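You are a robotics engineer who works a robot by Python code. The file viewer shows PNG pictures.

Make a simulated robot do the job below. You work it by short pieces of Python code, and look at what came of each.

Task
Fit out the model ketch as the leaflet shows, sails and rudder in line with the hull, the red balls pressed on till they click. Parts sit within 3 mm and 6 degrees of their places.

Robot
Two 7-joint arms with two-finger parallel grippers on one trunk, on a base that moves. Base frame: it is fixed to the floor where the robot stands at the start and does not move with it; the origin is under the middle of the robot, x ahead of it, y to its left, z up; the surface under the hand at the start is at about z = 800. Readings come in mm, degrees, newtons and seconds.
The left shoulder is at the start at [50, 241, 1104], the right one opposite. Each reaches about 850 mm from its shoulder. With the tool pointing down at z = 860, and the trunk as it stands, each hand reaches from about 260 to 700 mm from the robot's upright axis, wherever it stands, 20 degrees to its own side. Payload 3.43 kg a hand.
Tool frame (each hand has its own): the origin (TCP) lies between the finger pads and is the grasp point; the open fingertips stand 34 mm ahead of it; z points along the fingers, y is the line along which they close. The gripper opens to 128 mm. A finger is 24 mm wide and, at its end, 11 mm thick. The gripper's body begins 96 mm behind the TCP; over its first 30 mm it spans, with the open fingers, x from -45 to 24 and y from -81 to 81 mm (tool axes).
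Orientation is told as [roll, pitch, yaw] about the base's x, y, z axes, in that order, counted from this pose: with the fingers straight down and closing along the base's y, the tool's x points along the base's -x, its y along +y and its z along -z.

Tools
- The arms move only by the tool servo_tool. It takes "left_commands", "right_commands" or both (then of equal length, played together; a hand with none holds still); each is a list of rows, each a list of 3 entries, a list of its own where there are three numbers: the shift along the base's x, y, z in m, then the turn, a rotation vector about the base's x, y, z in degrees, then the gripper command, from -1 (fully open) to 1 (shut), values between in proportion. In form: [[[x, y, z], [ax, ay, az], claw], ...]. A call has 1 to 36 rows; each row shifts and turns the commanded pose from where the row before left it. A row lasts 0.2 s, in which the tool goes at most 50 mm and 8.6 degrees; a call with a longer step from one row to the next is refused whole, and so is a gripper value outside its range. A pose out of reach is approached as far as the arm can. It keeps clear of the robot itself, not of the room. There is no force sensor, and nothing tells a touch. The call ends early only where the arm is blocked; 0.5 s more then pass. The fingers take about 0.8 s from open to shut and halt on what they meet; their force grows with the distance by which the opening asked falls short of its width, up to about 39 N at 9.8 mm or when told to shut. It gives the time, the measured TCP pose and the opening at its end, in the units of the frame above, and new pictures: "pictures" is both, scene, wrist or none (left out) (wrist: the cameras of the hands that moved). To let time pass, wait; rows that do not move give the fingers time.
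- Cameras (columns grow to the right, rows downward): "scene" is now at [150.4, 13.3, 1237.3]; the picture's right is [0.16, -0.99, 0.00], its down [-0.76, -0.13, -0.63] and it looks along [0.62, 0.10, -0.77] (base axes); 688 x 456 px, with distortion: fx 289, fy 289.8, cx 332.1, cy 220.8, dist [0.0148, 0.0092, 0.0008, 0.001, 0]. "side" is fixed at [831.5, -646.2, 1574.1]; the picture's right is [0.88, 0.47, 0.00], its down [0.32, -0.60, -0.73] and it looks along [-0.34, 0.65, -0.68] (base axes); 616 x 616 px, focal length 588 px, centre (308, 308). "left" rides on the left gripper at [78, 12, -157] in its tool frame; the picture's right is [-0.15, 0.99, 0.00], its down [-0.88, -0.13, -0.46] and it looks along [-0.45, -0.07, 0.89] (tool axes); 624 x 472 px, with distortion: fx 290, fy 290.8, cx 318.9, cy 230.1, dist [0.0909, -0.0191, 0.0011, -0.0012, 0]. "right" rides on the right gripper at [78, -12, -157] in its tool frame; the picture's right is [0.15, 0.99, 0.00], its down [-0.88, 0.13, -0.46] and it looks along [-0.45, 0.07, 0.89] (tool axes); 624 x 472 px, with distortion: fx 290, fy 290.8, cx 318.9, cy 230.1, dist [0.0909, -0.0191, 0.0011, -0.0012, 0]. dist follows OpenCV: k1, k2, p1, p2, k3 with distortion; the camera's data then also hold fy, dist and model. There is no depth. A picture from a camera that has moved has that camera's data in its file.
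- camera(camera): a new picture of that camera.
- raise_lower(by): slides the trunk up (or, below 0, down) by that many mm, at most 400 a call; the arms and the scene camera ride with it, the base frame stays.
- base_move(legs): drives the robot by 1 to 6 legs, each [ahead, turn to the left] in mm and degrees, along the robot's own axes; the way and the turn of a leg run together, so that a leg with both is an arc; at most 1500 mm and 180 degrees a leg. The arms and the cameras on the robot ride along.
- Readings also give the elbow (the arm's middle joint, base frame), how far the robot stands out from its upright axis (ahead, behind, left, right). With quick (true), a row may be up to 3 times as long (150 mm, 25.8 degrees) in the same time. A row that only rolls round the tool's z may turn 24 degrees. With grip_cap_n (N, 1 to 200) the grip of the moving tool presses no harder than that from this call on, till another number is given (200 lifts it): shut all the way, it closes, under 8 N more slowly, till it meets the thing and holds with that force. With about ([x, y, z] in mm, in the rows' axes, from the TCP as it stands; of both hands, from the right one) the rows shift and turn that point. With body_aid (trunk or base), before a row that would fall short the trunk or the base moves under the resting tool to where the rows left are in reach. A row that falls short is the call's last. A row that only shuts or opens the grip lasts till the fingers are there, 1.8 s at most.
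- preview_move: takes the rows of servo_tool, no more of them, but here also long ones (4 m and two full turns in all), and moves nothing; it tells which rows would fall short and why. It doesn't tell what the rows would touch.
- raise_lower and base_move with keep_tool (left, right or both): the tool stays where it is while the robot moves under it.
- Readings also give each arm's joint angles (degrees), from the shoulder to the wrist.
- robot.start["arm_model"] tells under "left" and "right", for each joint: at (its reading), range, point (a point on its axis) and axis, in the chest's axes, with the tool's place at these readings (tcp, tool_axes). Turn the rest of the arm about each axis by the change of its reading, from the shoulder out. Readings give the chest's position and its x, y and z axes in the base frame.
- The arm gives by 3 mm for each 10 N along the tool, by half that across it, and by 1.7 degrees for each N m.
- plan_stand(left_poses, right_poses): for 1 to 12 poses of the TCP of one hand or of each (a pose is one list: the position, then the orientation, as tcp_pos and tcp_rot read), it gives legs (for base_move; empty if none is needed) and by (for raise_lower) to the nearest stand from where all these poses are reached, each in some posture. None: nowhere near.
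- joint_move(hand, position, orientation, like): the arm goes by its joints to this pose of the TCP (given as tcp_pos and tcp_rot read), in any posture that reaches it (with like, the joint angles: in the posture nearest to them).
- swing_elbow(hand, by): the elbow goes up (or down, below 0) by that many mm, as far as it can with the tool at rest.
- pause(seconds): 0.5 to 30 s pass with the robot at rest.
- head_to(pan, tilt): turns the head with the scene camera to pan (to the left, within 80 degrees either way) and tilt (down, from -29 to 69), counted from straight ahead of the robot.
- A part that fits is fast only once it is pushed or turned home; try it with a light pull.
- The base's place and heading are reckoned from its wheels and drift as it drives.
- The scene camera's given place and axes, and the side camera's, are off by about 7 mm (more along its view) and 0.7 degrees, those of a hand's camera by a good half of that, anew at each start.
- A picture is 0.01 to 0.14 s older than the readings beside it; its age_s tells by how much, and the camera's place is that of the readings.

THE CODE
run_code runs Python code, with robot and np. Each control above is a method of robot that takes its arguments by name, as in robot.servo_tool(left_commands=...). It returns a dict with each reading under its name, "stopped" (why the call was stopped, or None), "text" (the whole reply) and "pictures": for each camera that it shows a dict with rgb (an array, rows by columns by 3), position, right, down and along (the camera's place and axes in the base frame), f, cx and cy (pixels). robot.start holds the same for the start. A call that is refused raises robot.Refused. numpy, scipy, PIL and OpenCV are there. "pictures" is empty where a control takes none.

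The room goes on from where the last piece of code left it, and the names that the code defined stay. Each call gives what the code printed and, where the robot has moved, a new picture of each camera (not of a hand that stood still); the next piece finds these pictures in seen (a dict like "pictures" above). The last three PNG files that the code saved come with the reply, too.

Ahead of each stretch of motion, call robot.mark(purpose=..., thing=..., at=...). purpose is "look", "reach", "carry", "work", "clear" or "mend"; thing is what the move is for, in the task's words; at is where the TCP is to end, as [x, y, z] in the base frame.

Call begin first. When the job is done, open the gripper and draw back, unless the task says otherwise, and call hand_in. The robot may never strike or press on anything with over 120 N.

Request:
begin()

```text
The code runs in /workdir/runs/start0.
time_s: 0.0
left_tcp_pos: [378.8, 323.5, 1164.9]
left_tcp_rot: [0.0, 0.0, -0.1]
left_finger_gap: 128.0
left_joint angles: [-12.3, 135.6, 36.9, 92.8, 136.4, -101.8, 28.2]
left_elbow: [115.3, 448.9, 1325.3]
right_tcp_pos: [501.8, -120.4, 1170.3]
right_tcp_rot: [0.0, 0.0, 0.0]
right_finger_gap: 128.1
right_joint angles: [123.6, 15.1, -89.3, 56.3, -66.7, 115.2, -133.4]
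right_elbow: [303.6, -302.7, 1273.5]
trunk travel left (down, up): [-275.0, 126.0]
robot x, y, heading: [-0.1, -6.1, -0.0]
stands out: [549.0, 280.0, 523.0, 366.0]
chest position: [0.3, -0.7, 1103.5]
chest axes: [[1.0, 0.0, 0.0], [0.0, 1.0, 0.0], [0.0, 0.0, 1.0]]
head pan, tilt: [9.4, 50.7]
at 0 s; pictures: scene, right, left, side
```

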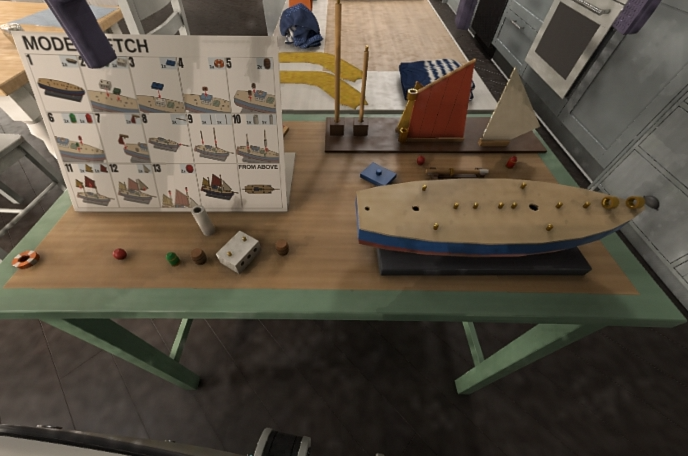

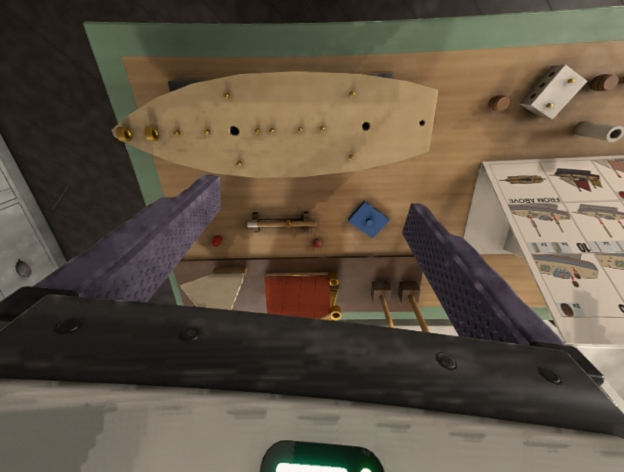

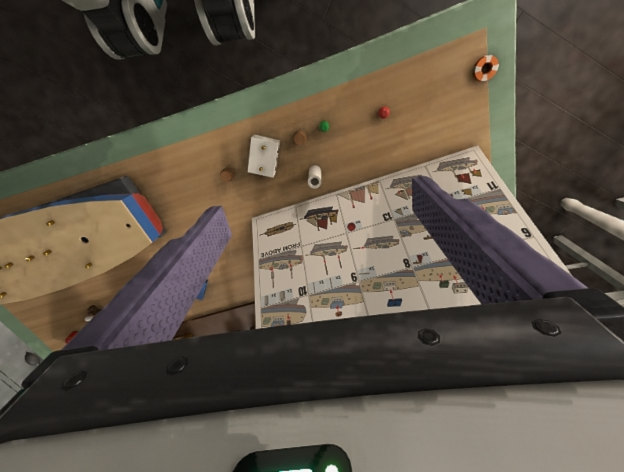

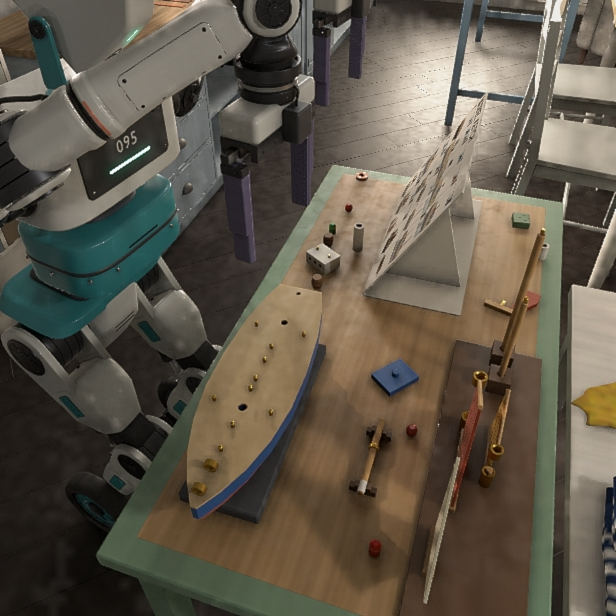

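```python
from PIL import Image
import cv2, os
print(robot.start.keys())
P=robot.start['pictures']
for k,v in P.items():
    print(k,{a:(b if a!='rgb' else b.shape) for a,b in v.items()})
def crop(pic,box,s,name):
    im=Image.fromarray(pic['rgb']).crop(box)
    im=im.resize((int(im.width*s),int(im.height*s)),Image.LANCZOS); im.save(name)
crop(P['scene'],(10,25,300,220),5,'a.png')
crop(P['scene'],(300,0,688,290),4,'b.png')
crop(P['side'],(280,150,616,616),3,'c.png')
print(robot.start['arm_model'])
print(robot.start['text'])
```

```text
dict_keys(['stopped', 'text', 'time_s', 'left_tcp_pos', 'left_tcp_rot', 'left_finger_gap', 'left_joint angles', 'left_elbow', 'right_tcp_pos', 'right_tcp_rot', 'right_finger_gap', 'right_joint angles', 'right_elbow', 'trunk travel left (down, up)', 'robot x, y, heading', 'stands out', 'chest position', 'chest axes', 'head pan, tilt', 'pictures', 'arm_model'])
scene {'position': array([ 150.4,   13.3, 1237.3]), 'right': array([ 0.1636, -0.9865,  0.    ]), 'down': array([-0.7636, -0.1266, -0.6331]), 'along': array([ 0.6246,  0.1036, -0.774 ]), 'f': 289.0, 'cx': 332.1, 'cy': 220.8, 'fy': 289.8, 'dist': array([0.0148, 0.0092, 0.0008, 0.001 , 0.    ]), 'model': 'radial', 'age_s': 0.025, 'rgb': (456, 688, 3)}
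right {'position': array([ 422.7, -132.2, 1327. ]), 'right': array([-1.446e-01,  9.895e-01, -1.000e-04]), 'down': array([0.8804, 0.1287, 0.4566]), 'along': array([ 0.4518,  0.0659, -0.8897]), 'f': 290.0, 'cx': 318.9, 'cy': 230.1, 'fy': 290.8, 'dist': array([ 0.0909, -0.0191,  0.0011, -0.0012,  0.    ]), 'model': 'radial', 'age_s': 0.03, 'rgb': (472, 624, 3)}
left {'position': array([ 300. ,  335.5, 1320.7]), 'right': array([ 1.461e-01,  9.892e-01, -8.000e-04]), 'down': array([ 0.8804, -0.1297,  0.4561]), 'along': array([ 0.4511, -0.0674, -0.8899]), 'f': 290.0, 'cx': 318.9, 'cy': 230.1, 'fy': 290.8, 'dist': array([ 0.0909, -0.0191,  0.0011, -0.0012,  0.    ]), 'model': 'radial', 'age_s': 0.046, 'rgb': (472, 624, 3)}
side {'position': array([ 831.5, -646.2, 1574.1]), 'right': array([0.8844, 0.4668, 0.    ]), 'down': array([ 0.3185, -0.6033, -0.7312]), 'along': array([-0.3413,  0.6466, -0.6822]), 'f': 588.3, 'cx': 308.0, 'cy': 308.0, 'age_s': 0.019, 'rgb': (616, 616, 3)}
{'left': {'at': [-12.32, 135.61, 36.9, 92.82, 136.43, -101.83, 28.24], 'range': [[-66.0, 170.0], [-23.0, 147.0], [-147.0, 147.0], [2.0, 144.0], [-164.0, 164.0], [-115.0, 115.0], [-172.0, 172.0]], 'point': [[50.0, 176.8, 0.0], [50.0, 241.2, 0.0], [64.2, 306.2, 64.9], [114.7, 449.4, 221.2], [201.4, 418.5, 255.1], [377.3, 324.1, 296.9], [377.3, 324.1, 241.9]], 'axis': [[0.0, -1.0, 0.0], [0.977, 0.0, -0.2133], [-0.1524, -0.6995, -0.6982], [0.4673, 0.5714, -0.6746], [-0.8623, 0.4631, -0.2051], [-0.4731, -0.881, 0.0], [0.0, 0.0001, 1.0]], 'slides': [False, False, False, False, False, False, False], 'tcp': [377.3, 324.0, 60.9], 'tool_axes': [[-1.0, 0.0, 0.0], [0.0, 1.0, -0.0001], [0.0, -0.0001, -1.0]]}, 'right': {'at': [123.62, 15.14, -89.27, 56.25, -66.67, 115.16, -133.4], 'range': [[-66.0, 170.0], [-23.0, 147.0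], [-147.0, 147.0], [2.0, 144.0], [-164.0, 164.0], [-115.0, 115.0], [-172.0, 172.0]], 'point': [[50.0, -176.7, 0.0], [50.0, -241.1, 0.0], [124.8, -265.4, 49.7], [303.4, -302.8, 168.8], [374.1, -254.8, 216.8], [500.9, -120.6, 303.7], [500.9, -120.6, 248.7]], 'axis': [[0.0, -1.0, 0.0], [0.5537, 0.0, -0.8327], [0.8038, -0.2611, 0.5345], [-0.5564, -0.0123, 0.8308], [0.6215, 0.6575, 0.426], [-0.7267, 0.6869, 0.0001], [0.0005, 0.0007, -1.0]], 'slides': [False, False, False, False, False, False, False], 'tcp': [501.0, -120.5, 67.7], 'tool_axes': [[-1.0, -0.0002, -0.0005], [-0.0002, 1.0, 0.0007], [0.0005, 0.0007, -1.0]]}}
time_s: 0.0
left_tcp_pos: [378.8, 323.5, 1164.9]
left_tcp_rot: [0.0, 0.0, -0.1]
left_finger_gap: 128.0
left_joint angles: [-12.3, 135.6, 36.9, 92.8, 136.4, -101.8, 28.2]
left_elbow: [115.3, 448.9, 1325.3]
right_tcp_pos: [501.8, -120.4, 1170.3]
right_tcp_rot: [0.0, 0.0, 0.0]
right_finger_gap: 128.1
right_joint angles: [123.6, 15.1, -89.3, 56.3, -66.7, 115.2, -133.4]
right_elbow: [303.6, -302.7, 1273.5]
trunk travel left (down, up): [-275.0, 126.0]
robot x, y, heading: [-0.1, -6.1, -0.0]
stands out: [549.0, 280.0, 523.0, 366.0]
chest position: [0.3, -0.7, 1103.5]
chest axes: [[1.0, 0.0, 0.0], [0.0, 1.0, 0.0], [0.0, 0.0, 1.0]]
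head pan, tilt: [9.4, 50.7]
at 0 s; pictures: a.png, b.png, c.png
```

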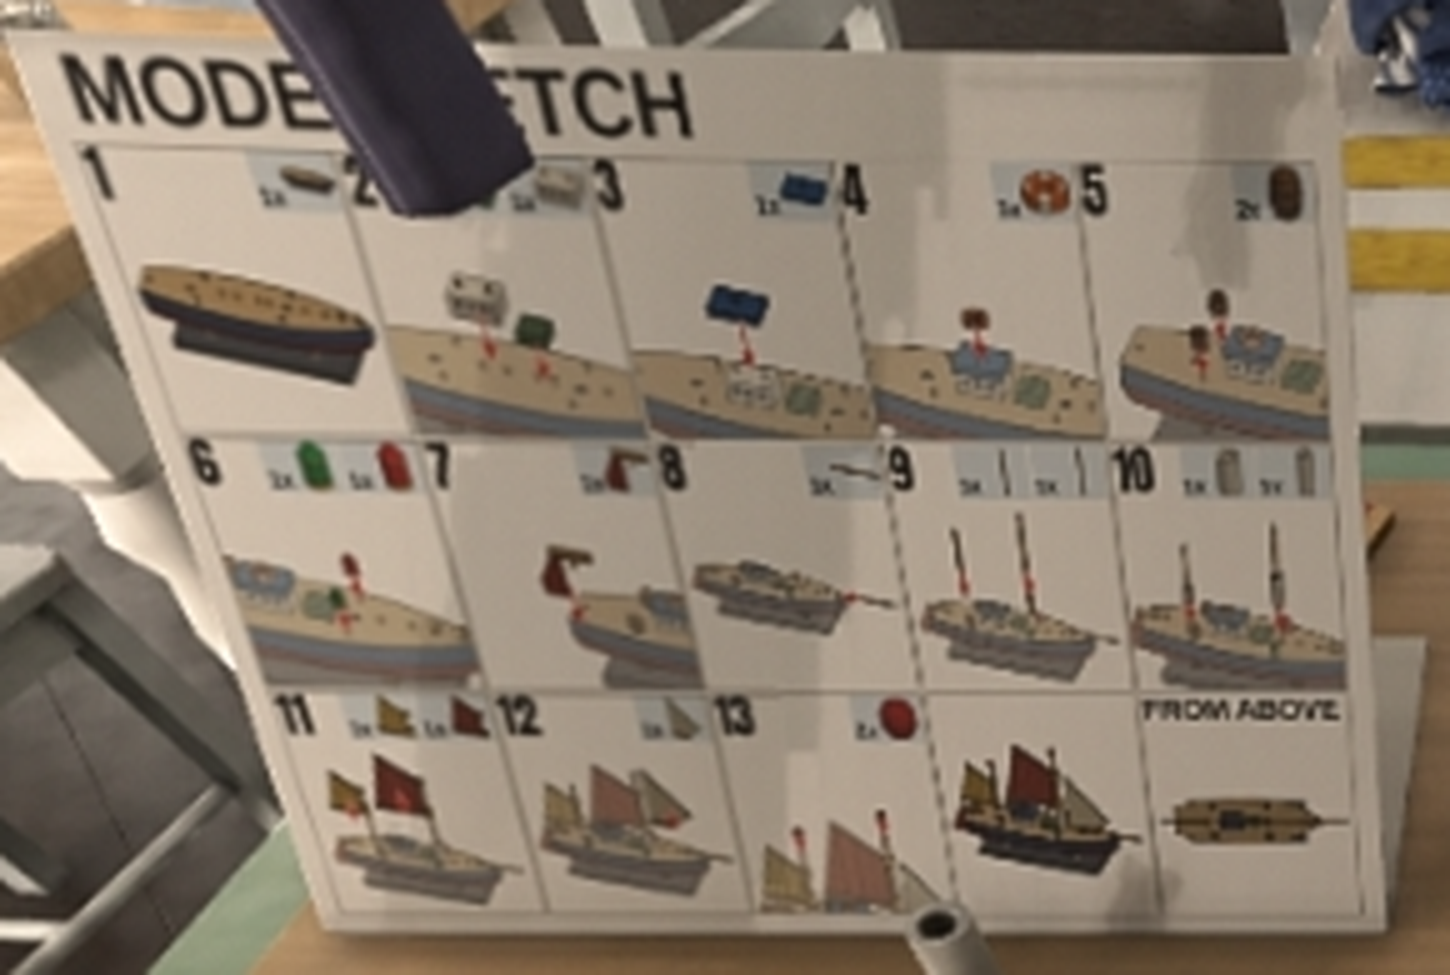

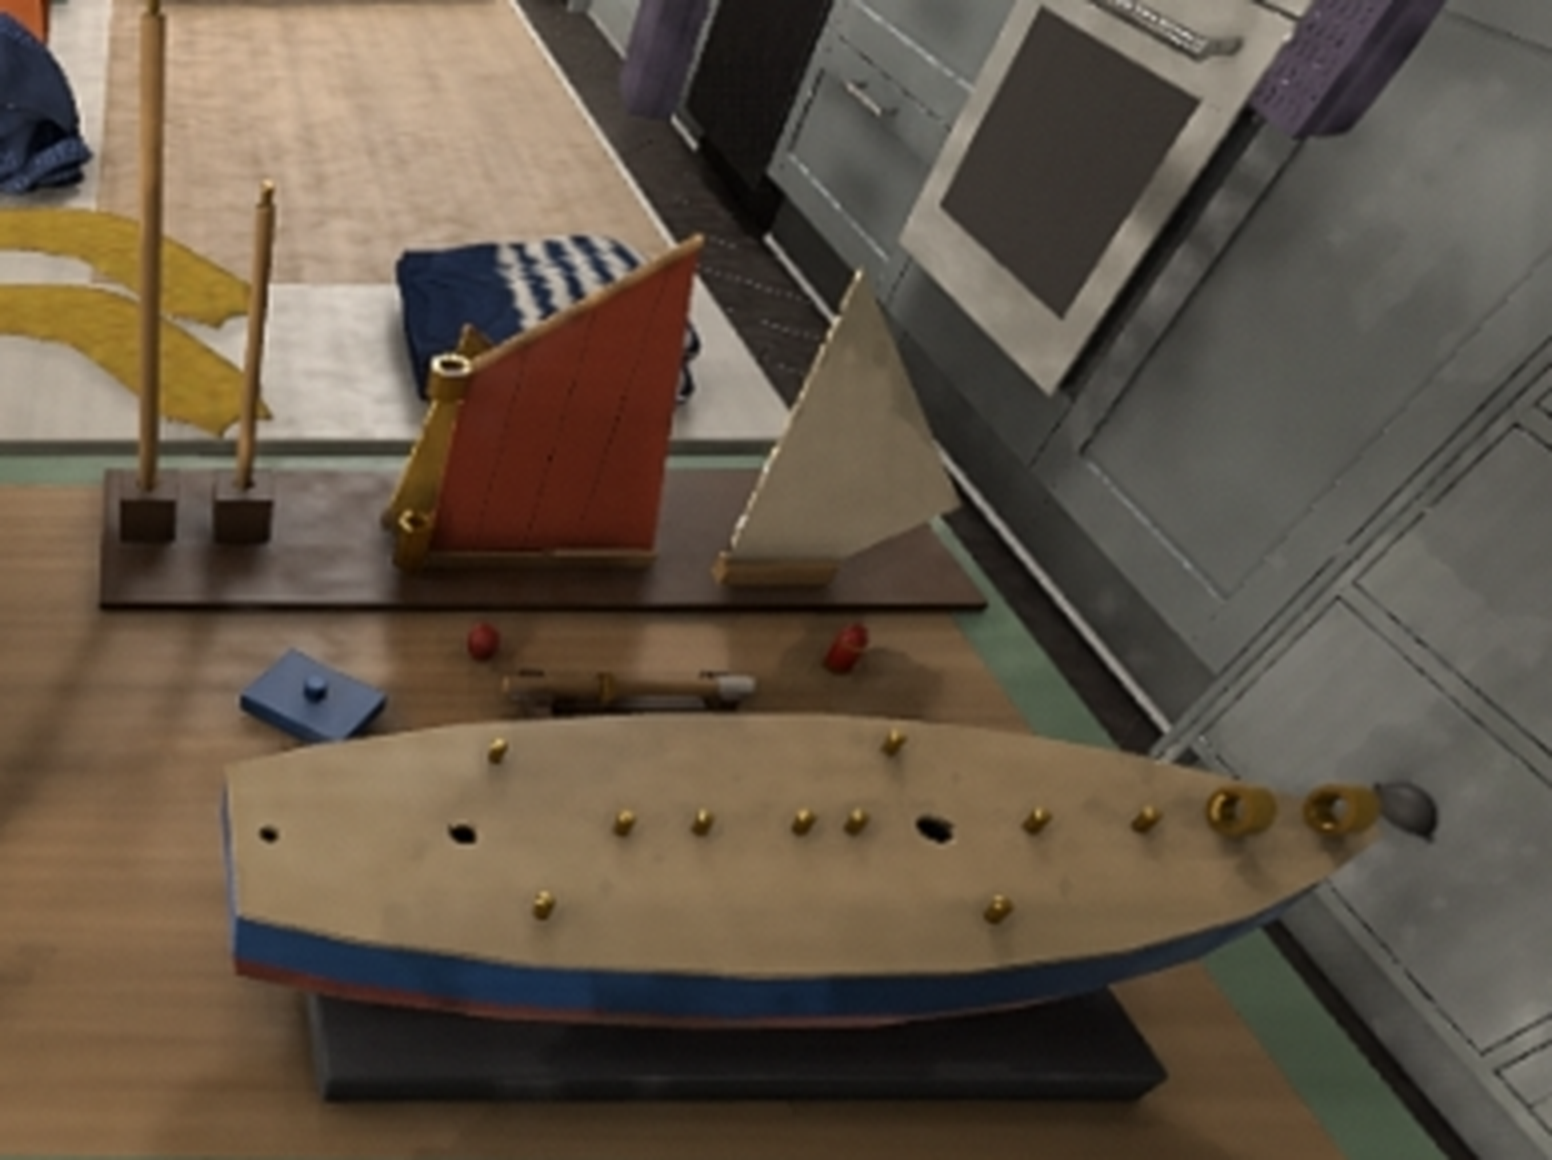

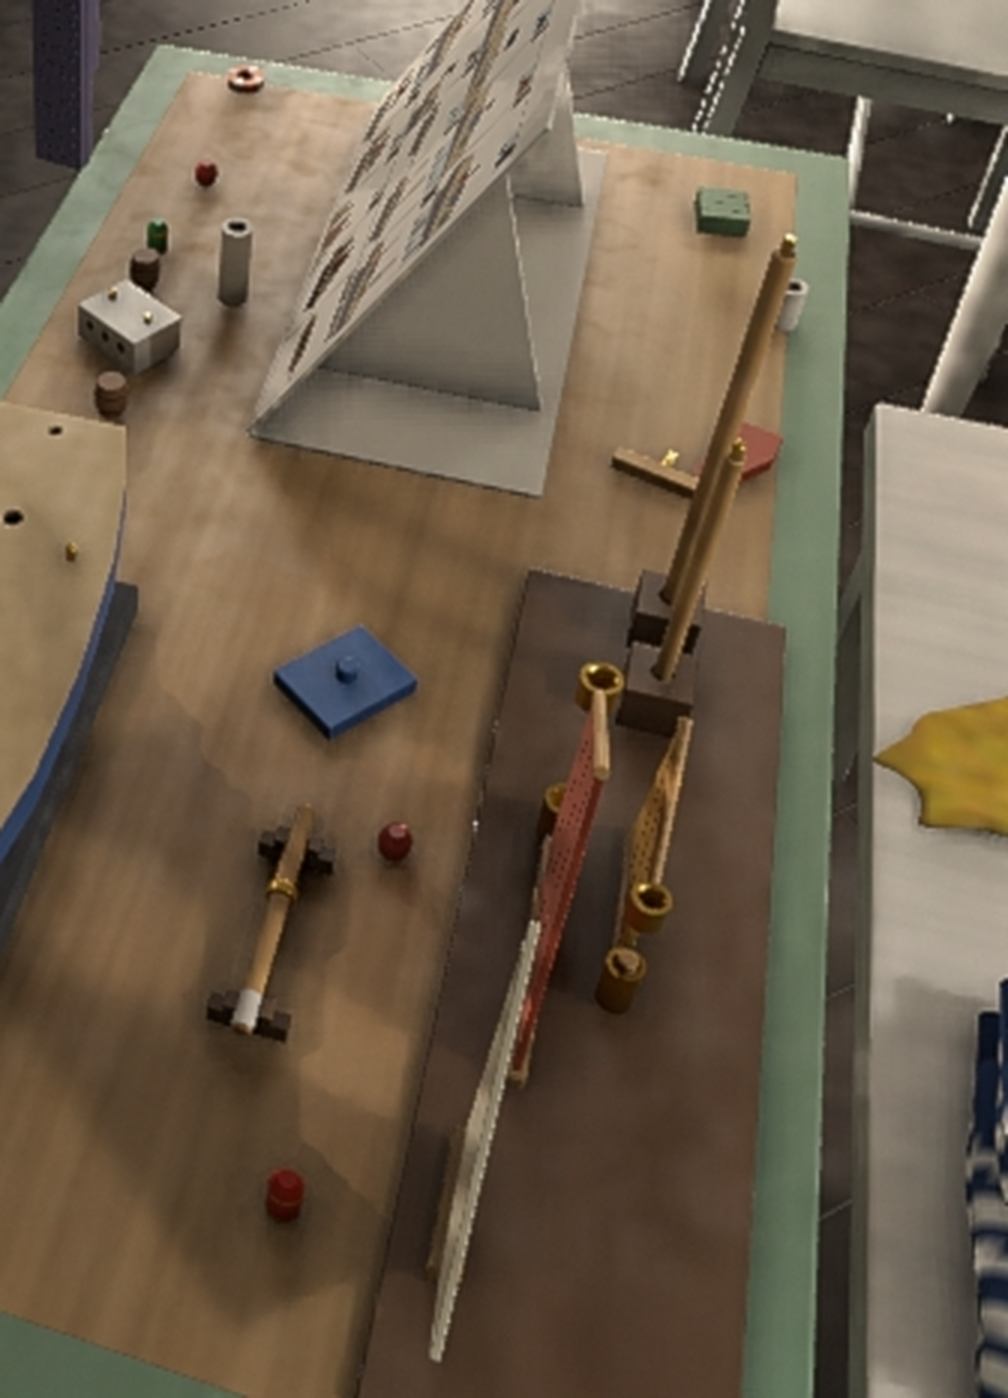

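```python
from scipy.spatial.transform import Rotation as Rot
np.set_printoptions(precision=1,suppress=True,linewidth=160)
def K_of(p): return np.array([[p['f'],0,p['cx']],[0,p.get('fy',p['f']),p['cy']],[0,0,1.]])
def D_of(p): return np.array(p.get('dist',np.zeros(5)),float)
def R_of(p): return np.array([p['right'],p['down'],p['along']],float)
def ray(p,uv):
    x=cv2.undistortPointsIter(np.array([[uv]],float),K_of(p),D_of(p),None,None,(3,50,1e-9))[0,0]
    d=R_of(p).T@np.array([x[0],x[1],1.]); return np.array(p['position'],float),d/np.linalg.norm(d)
def proj(p,X):
    X=np.atleast_2d(np.array(X,float)); Xc=(X-p['position'])@R_of(p).T
    return cv2.projectPoints(Xc,np.zeros(3),np.zeros(3),K_of(p),D_of(p))[0][:,0]
def onz(p,uv,z):
    o,d=ray(p,uv); return o+d*(z-o[2])/d[2]
def tri(*obs):
    A=np.zeros((3,3));b=np.zeros(3);rs=[]
    for p,uv in obs:
        o,d=ray(p,uv);M=np.eye(3)-np.outer(d,d);A+=M;b+=M@o;rs.append((o,M))
    X=np.linalg.solve(A,b); return X,np.array([np.linalg.norm(M@(X-o)) for o,M in rs])
from PIL import ImageDraw
def crop(pic,box,s,name,grid=0,pts=None,gain=1.0):
    a=pic['rgb']
    if gain!=1.0: a=np.clip(a.astype(float)*gain,0,255).astype(np.uint8)
    im=Image.fromarray(a).crop(box)
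    im=im.resize((int(im.width*s),int(im.height*s)),Image.BICUBIC)
    d=ImageDraw.Draw(im)
    if grid:
        for u in range((box[0]//grid+1)*grid,box[2],grid):
            x=(u-box[0]+.5)*s; d.line([(x,0),(x,8)],fill=(255,255,0)); d.text((x+2,8),str(u),fill=(255,255,0))
        for v in range((box[1]//grid+1)*grid,box[3],grid):
            y=(v-box[1]+.5)*s; d.line([(0,y),(8,y)],fill=(255,255,0)); d.text((10,y-4),str(v),fill=(255,255,0))
    if pts is not None:
        for (u,v) in pts:
            x=(u-box[0]+.5)*s;y=(v-box[1]+.5)*s
            d.line([(x-5,y),(x+5,y)],fill=(0,255,255));d.line([(x,y-5),(x,y+5)],fill=(0,255,255))
    if name: im.save(name)
    return im
crop(P['left'],(240,130,580,340),4.5,'a.png',20)
crop(P['right'],(90,50,450,330),4,'b.png',20)
crop(P['scene'],(0,190,320,290),5,'c.png',20)
```

```text
at 0 s; pictures: a.png, b.png, c.png
```

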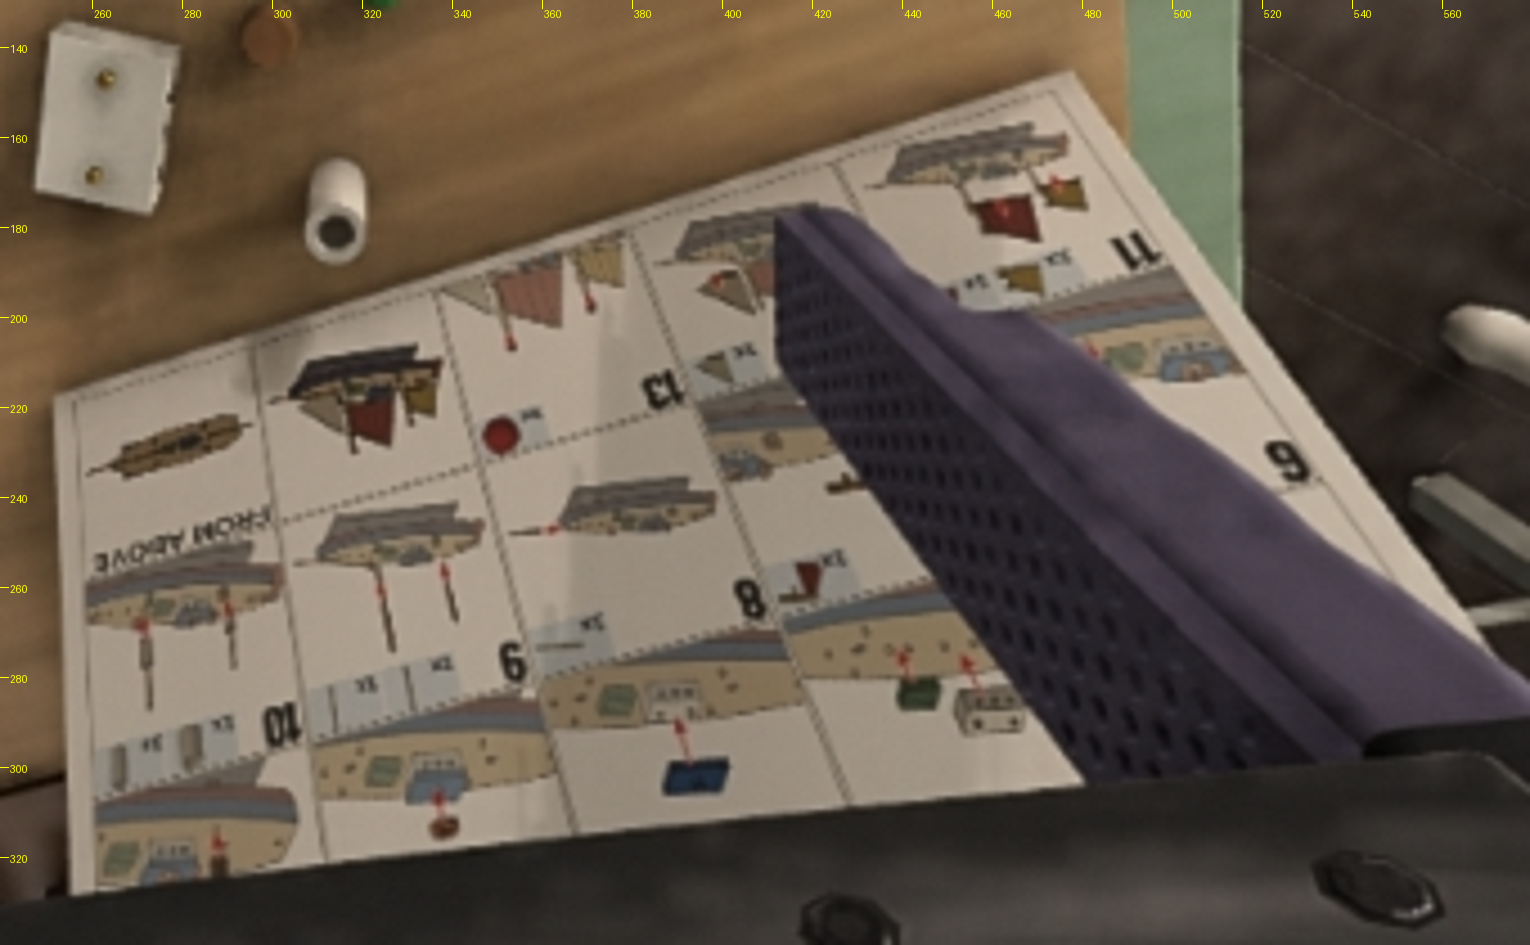

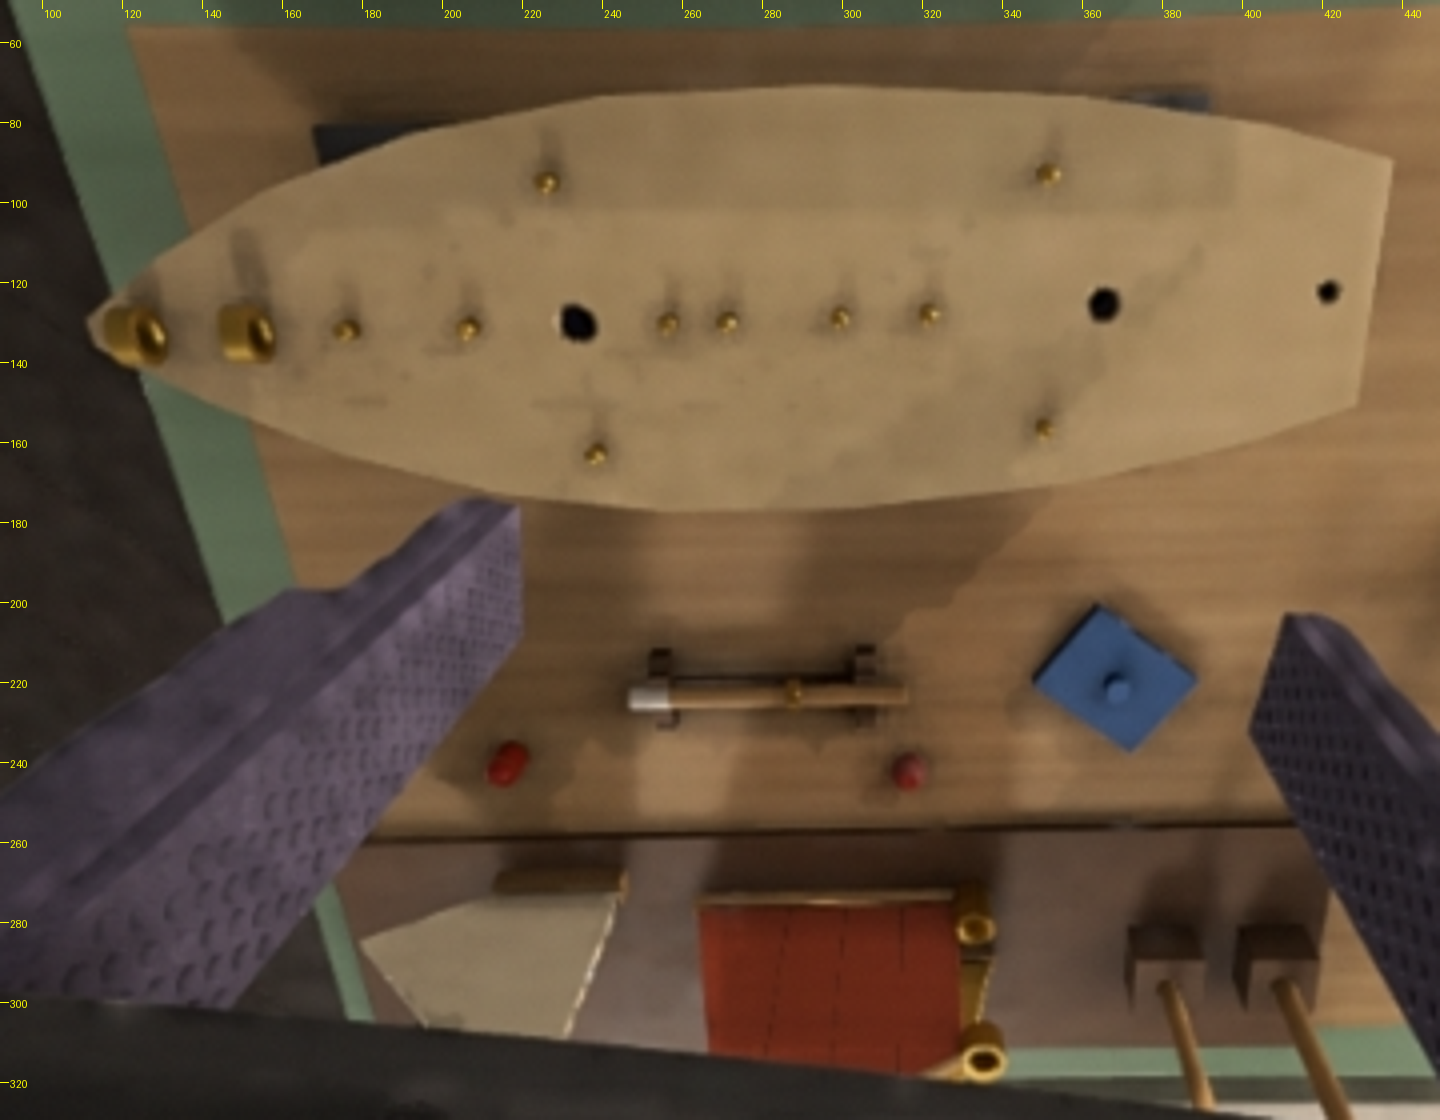

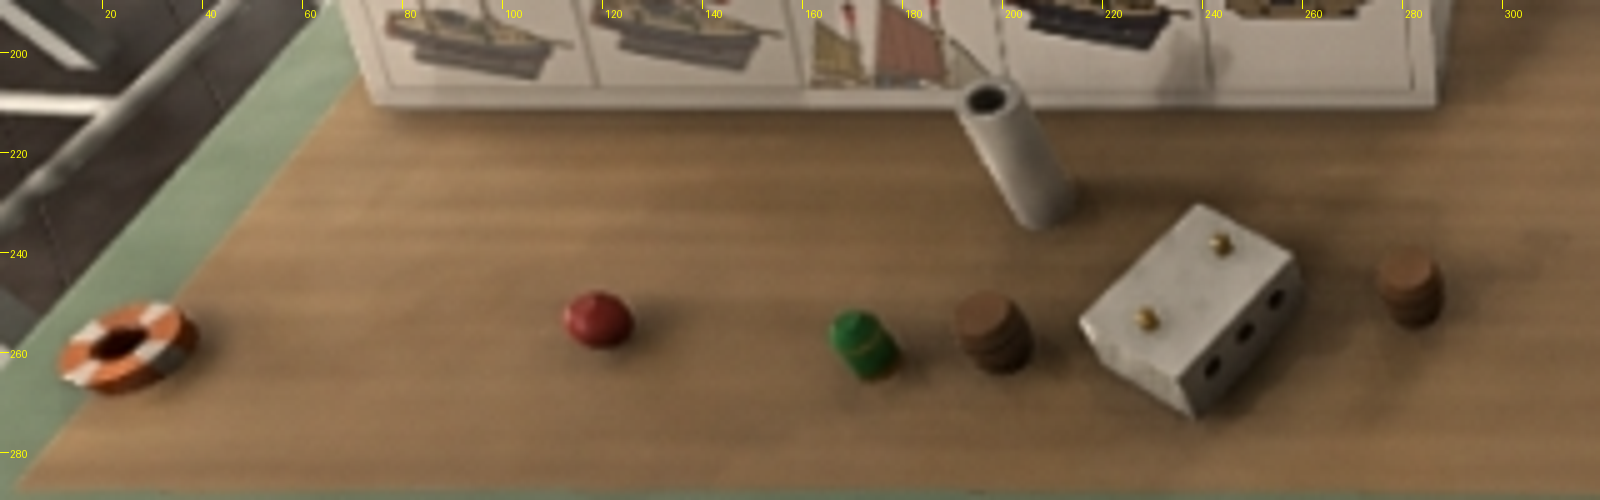

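```python
crop(P['side'],(170,270,350,530),6,'a.png',10)
crop(P['side'],(290,160,570,330),5.5,'b.png',10)
crop(P['scene'],(340,140,670,290),4.8,'c.png',10)
```

```text
at 0 s; pictures: a.png, b.png, c.png
```

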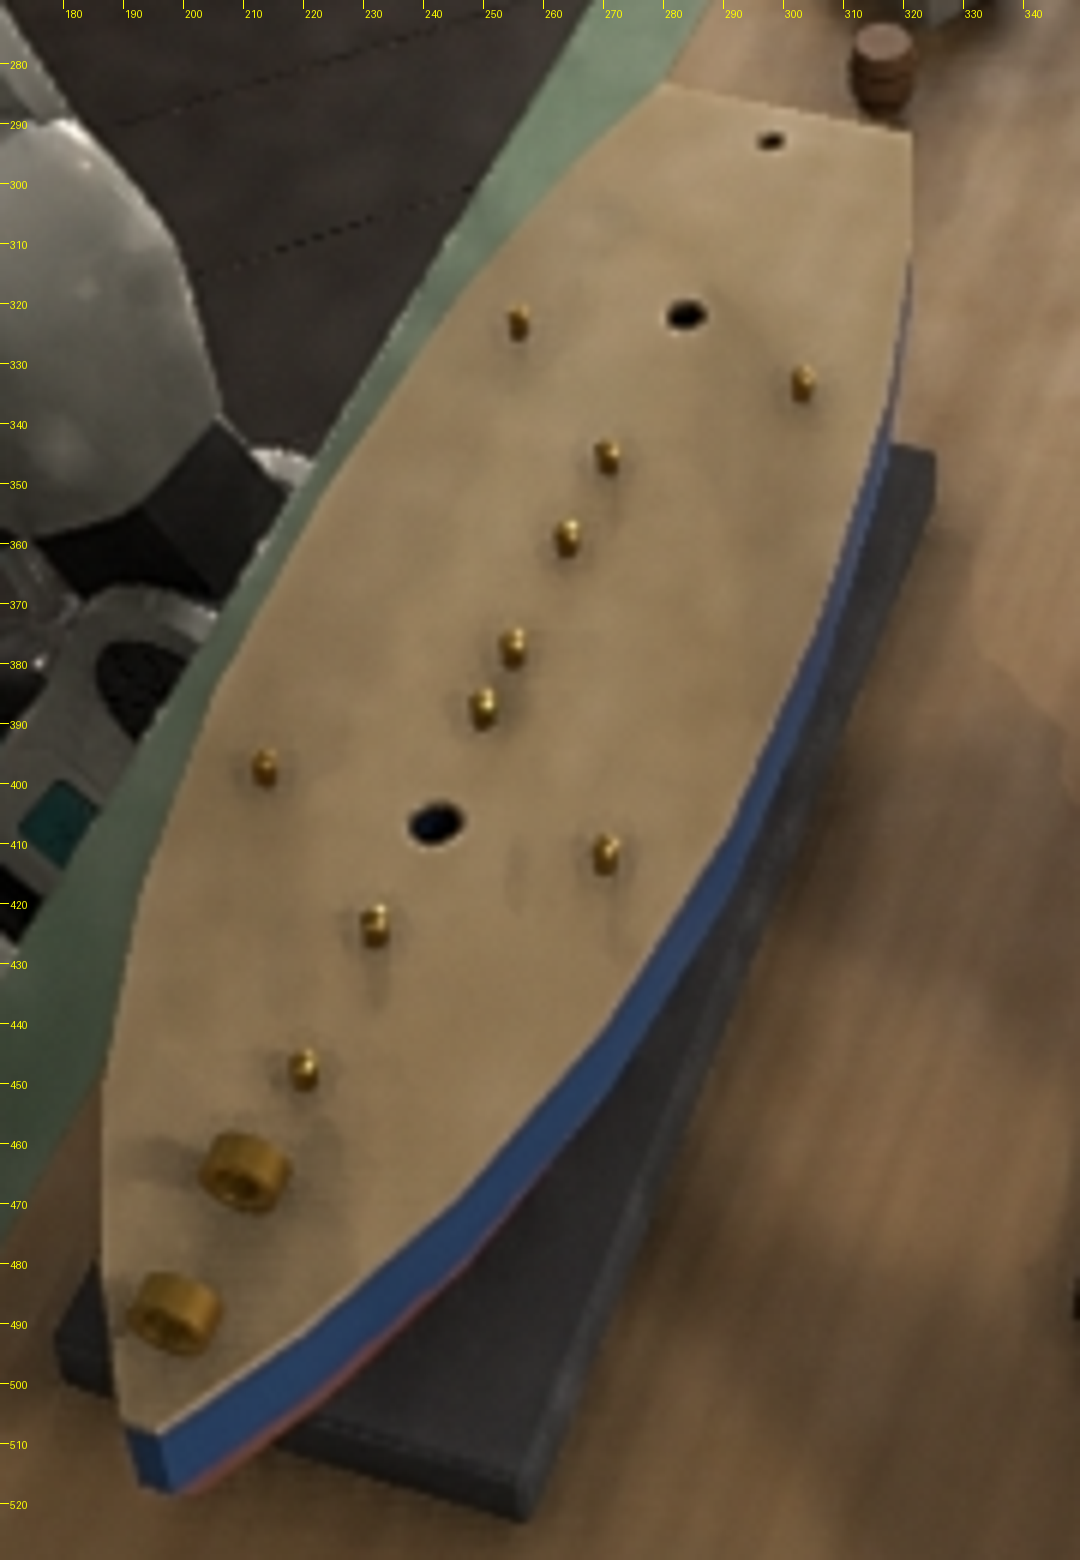

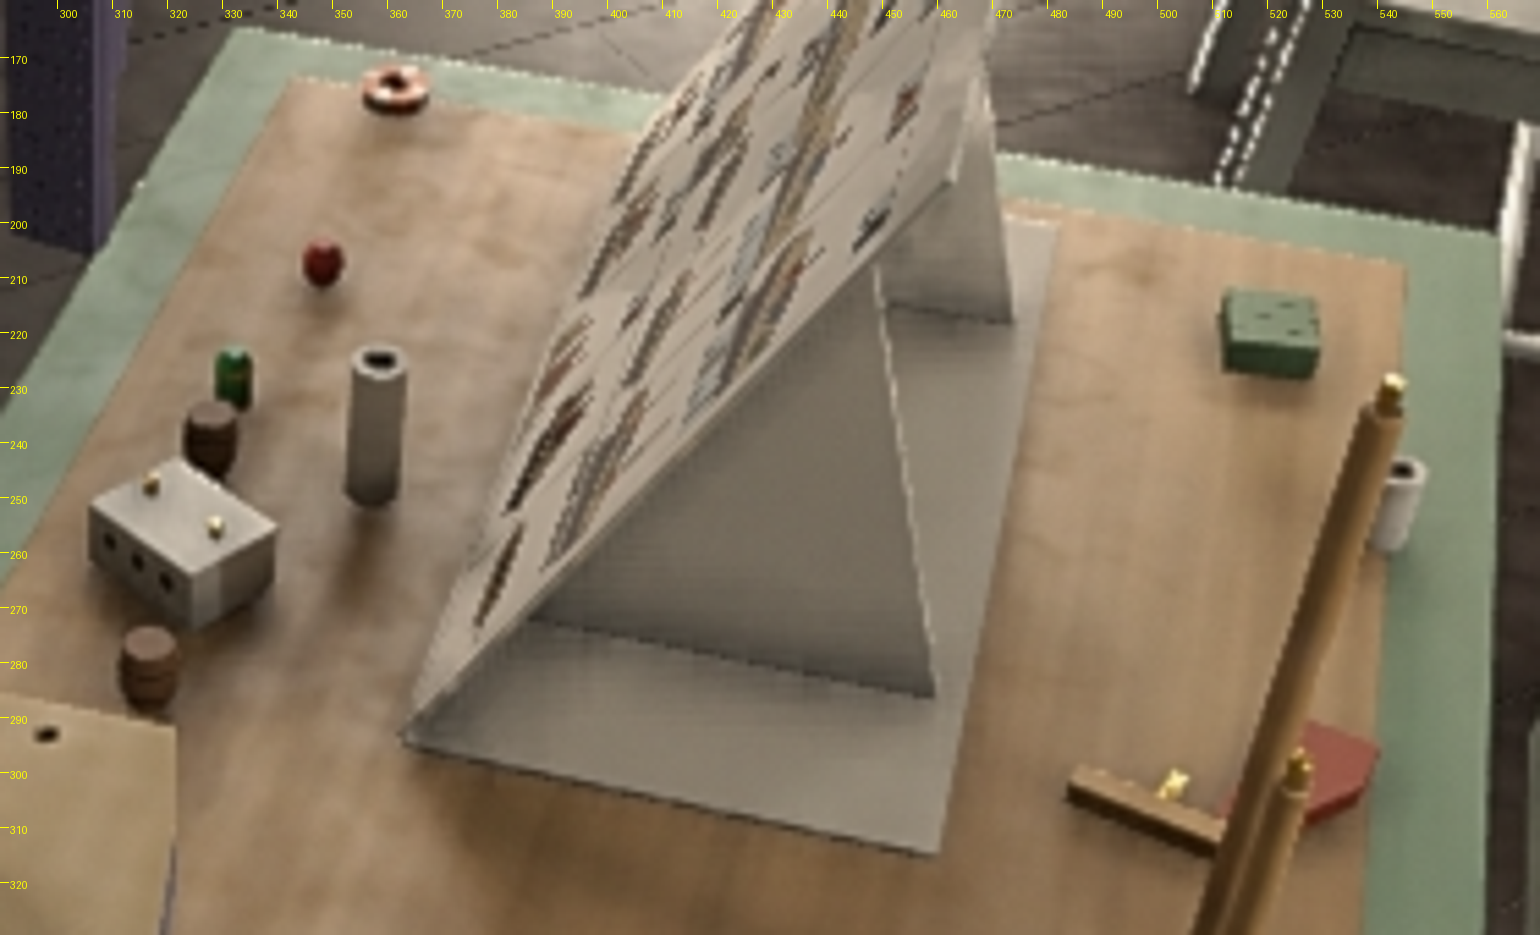

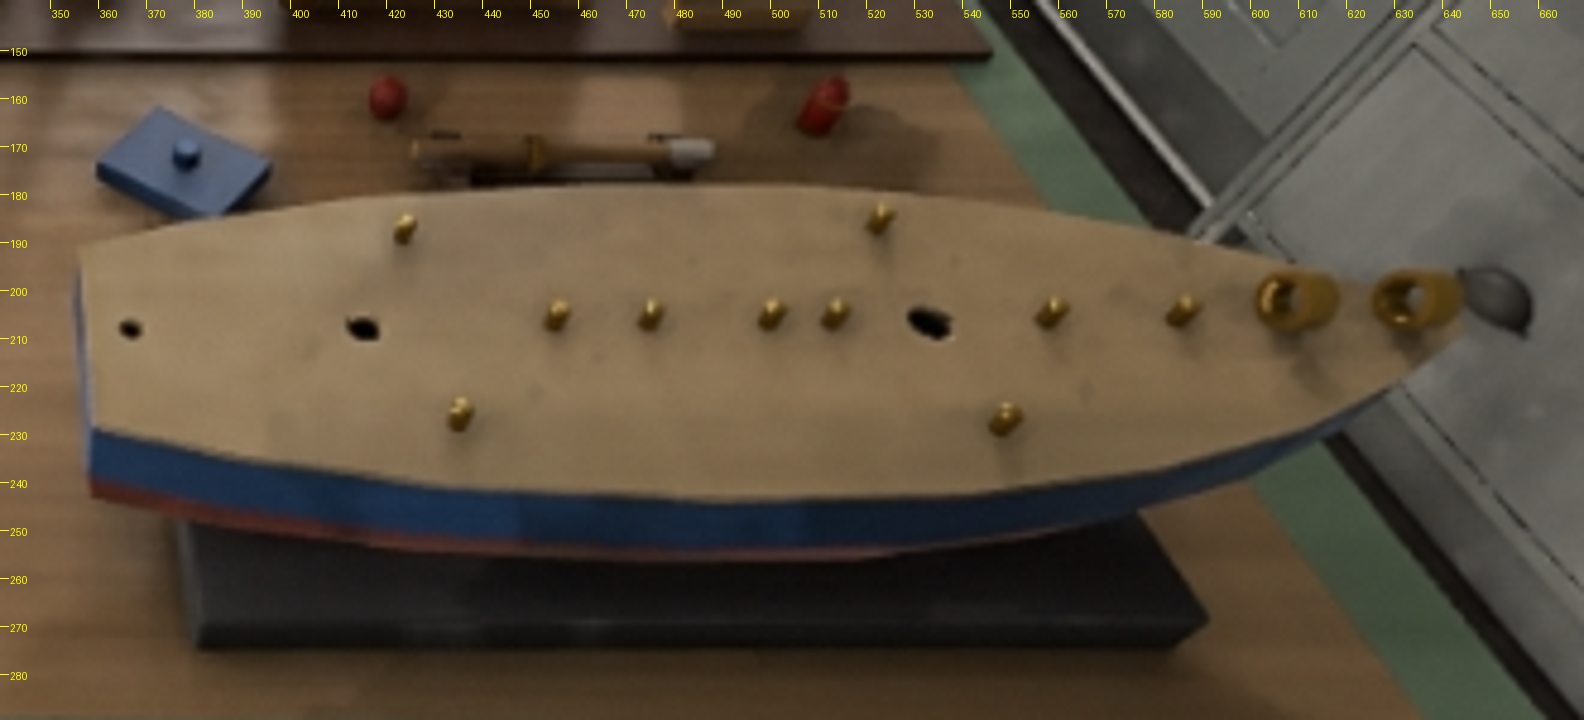

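```python
S,Sd,Rr,Lf=P['scene'],P['side'],P['right'],P['left']
def c2(box,s,x,y): return (box[0]+x/s-.5, box[1]+y/s-.5)
a=lambda x,y:c2((170,270),6,x,y); b=lambda x,y:c2((290,160),5.5,x,y); c=lambda x,y:c2((340,140),4.8,x,y); r=lambda x,y:c2((90,50),4,x,y)
l=lambda x,y:c2((240,130),4.5,x,y); s2=lambda x,y:c2((0,190),5,x,y); d3=lambda x,y:c2((280,150),3,x,y); s4=lambda x,y:c2((300,0),4,x,y)
F={
'h_rud':[(Sd,a(771,141)),(S,c(130,329)),(Rr,r(1328,292))],
'h_miz':[(Sd,a(686,315)),(S,c(363,329)),(Rr,r(1103,304))],
'h_main':[(Sd,a(436,824)),(S,c(929,323)),(Rr,r(578,323))],
'p_barN':[(Sd,a(518,324)),(S,c(460,414)),(Rr,r(1047,173))],
'p_barF':[(Sd,a(802,385)),(S,c(404,229)),(Rr,r(1044,428))],
'p_cab1':[(Sd,a(607,457)),(S,c(557,316)),(Rr,r(930,314))],
'p_cab2':[(Sd,a(567,539)),(S,c(651,315)),(Rr,r(840,317))],
'p_hat1':[(Sd,a(512,648)),(S,c(772,314)),(Rr,r(728,322))],
'p_hat2':[(Sd,a(483,709)),(S,c(835,314)),(Rr,r(667,323))],
'p_lampN':[(Sd,a(264,768)),(S,c(1005,419)),(Rr,r(547,183))],
'p_lampF':[(Sd,a(606,855)),(S,c(880,219)),(Rr,r(596,454))],
'p_jib1':[(Sd,a(374,926)),(S,c(1051,313)),(Rr,r(468,329))],
'p_jib2':[(Sd,a(303,1069)),(S,c(1183,311)),(Rr,r(346,330))],
'ring1':[(Sd,a(244,1173)),(S,c(1297,301)),(Rr,r(246,333))],
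'ring2':[(Sd,a(175,1313)),(S,c(1418,299)),(Rr,r(135,337))],
'sternN':[(Sd,a(660,85)),(S,c(93,427)),(Rr,r(1393,160))],
'sternF':[(Sd,a(911,132)),(S,c(78,247)),(Rr,r(1357,404))],
'roofpeg':[(Sd,d3(347,664)),(S,c(187,149)),(Rr,r(1118,689))],
'ball2':[(Sd,d3(395,842)),(S,c(388,98)),(Rr,r(908,772))],
'redlamp':[(Sd,d3(285,1195)),(S,c(824,106)),(Rr,r(508,764))],
'cabp1':[(Sd,b(151,485)),(S,s2(1146,318)),(Lf,l(106,78))],
'cabp2':[(Sd,b(216,526)),(S,s2(1220,244)),(Lf,l(94,175))],
'sleeveL':[(Sd,b(379,360)),(S,s2(987,99)),(Lf,l(337,231))],
'ball1':[(Sd,b(323,264)),(S,s2(599,320)),(Lf,(384,112))],
'lifering':[(Sd,b(395,87)),(S,s2(128,347)),(Lf,(486.5,68))],
'barrel1':[(Sd,b(149,643)),(S,s2(1407,268)),(Lf,(226,175))],
'barrel2':[(Sd,b(211,418)),(S,s2(985,315)),(Lf,l(270,42))],
'green':[(Sd,b(233,378)),(S,s2(864,345)),(Lf,(324,126))],
'mastL_top':[(Sd,b(1393,382)),(S,s4(152,0))],
'mastS_top':[(Sd,b(1300,758)),(S,s4(268,186))],
'main_ringtop':[(Sd,d3(600,677)),(S,s4(452,364)),(Rr,r(984,1060))],
'main_peak':[(Sd,d3(601,770)),(S,s4(699,238))],
'jib_top':[(Sd,d3(534,925)),(S,s4(860,270))],
'jib_tack':[(Sd,d3(436,1357)),(S,s4(958,508)),(Rr,r(361,942))],
'boardNL':[(Sd,d3(529,571)),(S,s4(102,603))],
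'boardFL':[(Sd,d3(785,624)),(S,s4(106,470))],
}
for k,v in F.items():
    X,e=tri(*v); print(k,X,e)
for k,uv in dict(hatch=b(1270,325),sleeveS=b(1388,545),rud1=b(1068,795),rud2=b(1378,755),lf1=b(402,745),lf2=b(938,855),lf3=b(1060,225),tabNL=b(235,28),tabFL=b(1503,233)).items(): print(k,onz(Sd,uv,800))
```

```text
h_rud [458.4  13.4 900.7] [5.  4.3 2.7]
h_miz [471.7 -61.  900.6] [5.9 4.9 2.1]
h_main [ 503.8 -239.1  901.5] [6.6 5.8 1.2]
p_barN [435.6 -88.6 905.8] [5.5 4.2 2.4]
p_barF [514.9 -74.  905.9] [5.5 4.9 2.3]
p_cab1 [ 482.2 -120.5  906.1] [5.6 5.4 2. ]
p_cab2 [ 487.6 -150.3  906.3] [6.  5.3 1.7]
p_hat1 [ 494.4 -187.9  906.7] [6.1 5.6 1.2]
p_hat2 [ 498.  -207.8  906.5] [6.5 5.5 1.2]
p_lampN [ 461.2 -247.1  906.7] [6.3 5.6 0.8]
p_lampF [ 546.5 -231.8  906.6] [6.6 6.2 1. ]
p_jib1 [ 509.8 -273.8  906.9] [6.6 6.2 0.4]
p_jib2 [ 516.8 -313.4  907.3] [6.8 6.2 0.6]
ring1 [ 522.  -343.4  911.9] [7.2 6.8 0.4]
ring2 [ 528.5 -377.8  912.5] [7.4 7.3 0.6]
sternN [417.3  21.2 899.7] [4.8 4.5 2.5]
sternF [492.7  34.7 901.3] [5.  4.7 2.8]
roofpeg [652.4  -1.9 815.2] [5.9 6.2 2.6]
ball2 [717.6 -96.1 805.5] [5.8 6.7 2. ]
redlamp [ 740.2 -297.4  808.4] [6.6 7.6 2. ]
cabp1 [386.  230.3 826.8] [3.9 2.1 2.1]
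cabp2 [419.7 217.3 827.4] [4.5 3.1 1.7]
sleeveL [446.  306.3 856. ] [3.2 2.5 1.7]
ball1 [366.3 433.6 801.8] [2.4 2.4 2.7]
lifering [332.  587.8 798.3] [2.  3.7 3.7]
barrel1 [424.8 152.9 820.1] [4.5 3.5 1.6]
barrel2 [382.9 290.6 817.9] [3.2 2.4 1.3]
green [371.1 334.  805.9] [3.5 2.3 1.9]
mastL_top [ 804.8  114.7 1081.6] [5.3 5.3]
mastS_top [ 813.8   54.2 1003.9] [4.8 4.8]
main_ringtop [789.1 -51.7 930.5] [5.  6.5 3.2]
main_peak [ 807.8 -160.7  993.9] [5.6 5.6]
jib_top [ 804.5 -238.2  984.8] [6.5 6.5]
jib_tack [ 822.  -352.6  854.5] [8.4 9.5 1.1]
boardNL [721.4 128.7 802.9] [4.9 4.9]
boardFL [866.6 153.1 804.5] [6.4 6.4]
hatch [736.1 583.  800. ]
sleeveS [811.  454.7 800. ]
rud1 [740.8 256.8 800. ]
rud2 [833.2 329.5 800. ]
lf1 [522.  171.3 800. ]
lf2 [709.4 205.5 800. ]
lf3 [637.3 617.2 800. ]
tabNL [243.9 602.4 800. ]
tabFL [809.3 700.9 800. ]
at 0 s; pictures: none, as the robot has not moved
```

```python
from scipy.optimize import least_squares
for k,v in P.items(): v['cam']=k
CAL={k:np.zeros(6) for k in P}
def cal(p,c=None):
    c=CAL[p['cam']] if c is None else c
    R=R_of(p); R2=Rot.from_rotvec(np.radians(c[3:])).as_matrix()@R
    q=dict(p); q['position']=np.array(p['position'])+R.T@c[:3]; q['right'],q['down'],q['along']=R2
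    return q
names=[k for k in F if k not in('mastL_top',)]
X0=np.array([tri(*F[k])[0] for k in names]); cams=list(P)
def res(x):
    C={k:x[6*i:6*i+6] for i,k in enumerate(cams)}; Q={k:cal(P[k],C[k]) for k in cams}
    X=x[24:].reshape(-1,3); out=[]
    for k,Xi in zip(names,X):
        for p,uv in F[k]:
            w=0.3 if k[:2] in('h_','p_') else 0.7
            out+=list((proj(Q[p['cam']],Xi)[0]-uv)/w)
    for k in cams:
        s=(2.3,0.25) if k in('left','right') else (4.5,0.45)
        out+=list(C[k][:3]/s[0])+list(C[k][3:]/s[1])
    zs=[X[names.index(k),2] for k in('h_rud','h_miz','h_main','sternN','sternF')]; out+=list((zs-np.mean(zs))/0.3)
    return np.array(out)
sol=least_squares(res,np.r_[np.zeros(24),X0.ravel()],loss='soft_l1')
for i,k in enumerate(cams): CAL[k]=sol.x[6*i:6*i+6]; print(k,np.round(CAL[k],2).tolist())
W={}
for k in F:
    X,e=tri(*[(cal(p),uv) for p,uv in F[k]]); W[k]=X; print(k,X,e)
crop(P['side'],(380,60,616,330),4,'a.png',10)
crop(P['side'],(0,0,330,616),2.2,'b.png',20)
crop(P['scene'],(0,0,344,228),4,'c.png',20)
```

```text
scene [0.12, -2.55, -1.15, -0.12, 0.58, 0.45]
right [0.41, 0.6, 0.36, 0.04, -0.1, -0.12]
left [-0.12, -0.74, 0.5, -0.04, 0.08, -0.02]
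side [-2.78, -0.11, -1.07, -0.18, 0.19, -0.15]
h_rud [456.4  14.4 905.4] [0.  0.  0.1]
h_miz [470.  -59.5 905.2] [0.5 0.3 0.3]
h_main [ 502.8 -236.6  905.5] [0.2 0.2 0.3]
p_barN [434.3 -87.2 910.4] [0.3 0.5 0.4]
p_barF [512.9 -72.2 910.3] [0.1 0.2 0.3]
p_cab1 [ 480.7 -118.7  910.5] [0.3 0.4 0.6]
p_cab2 [ 486.2 -148.2  910.5] [0.1 0.1 0.2]
p_hat1 [ 493.2 -185.6  910.8] [0.2 0.1 0.2]
p_hat2 [ 496.9 -205.4  910.6] [0.2 0.2 0.3]
p_lampN [ 460.6 -244.7  910.8] [0.3 0.1 0.2]
p_lampF [ 545.2 -229.   910.4] [0.2 0.1 0.1]
p_jib1 [ 508.9 -271.1  910.7] [0.2 0.3 0.4]
p_jib2 [ 516.1 -310.4  910.9] [0.1 0.2 0.1]
ring1 [ 521.5 -340.3  915.4] [0.2 0.2 0.1]
ring2 [ 528.2 -374.7  915.9] [0.2 0.4 0.3]
sternN [415.6  21.9 904.6] [0.3 0.6 0.7]
sternF [490.4  35.8 905.9] [0.2 0.3 0.1]
roofpeg [649.5   0.4 819.4] [0.3 0.3 0.2]
ball2 [715.  -92.9 809.3] [0.4 0.3 0.5]
redlamp [ 738.4 -293.4  811.6] [0.7 0.9 0.8]
cabp1 [382.2 230.6 832.8] [0.4 0.5 0.4]
cabp2 [415.6 217.8 833.3] [0.5 0.5 0.4]
sleeveL [441.3 306.1 862.2] [0.1 0.2 0.1]
ball1 [361.9 431.5 809. ] [0.4 0.4 0.1]
lifering [327.5 583.7 806.1] [0.1 0.3 0.2]
barrel1 [421.  154.  825.7] [0.2 0.6 0.5]
barrel2 [378.9 290.2 824.3] [0.6 0.1 0.7]
green [367.1 333.1 812.6] [0.1 0.4 0.4]
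mastL_top [ 799.9  120.5 1083.2] [1.3 1.3]
mastS_top [ 809.3   60.  1005.6] [0.1 0.1]
main_ringtop [786.1 -48.4 933.2] [0.3 0.4 0.2]
main_peak [ 804.6 -154.8  995.1] [0.5 0.5]
jib_top [ 802.  -232.4  985.9] [0.1 0.1]
jib_tack [ 820.4 -348.2  856.8] [1.1 1.  0.7]
boardNL [716.3 132.9 806.2] [0.3 0.3]
boardFL [861.9 159.  806.4] [0.6 0.6]
at 0 s; pictures: a.png, b.png, c.png
```

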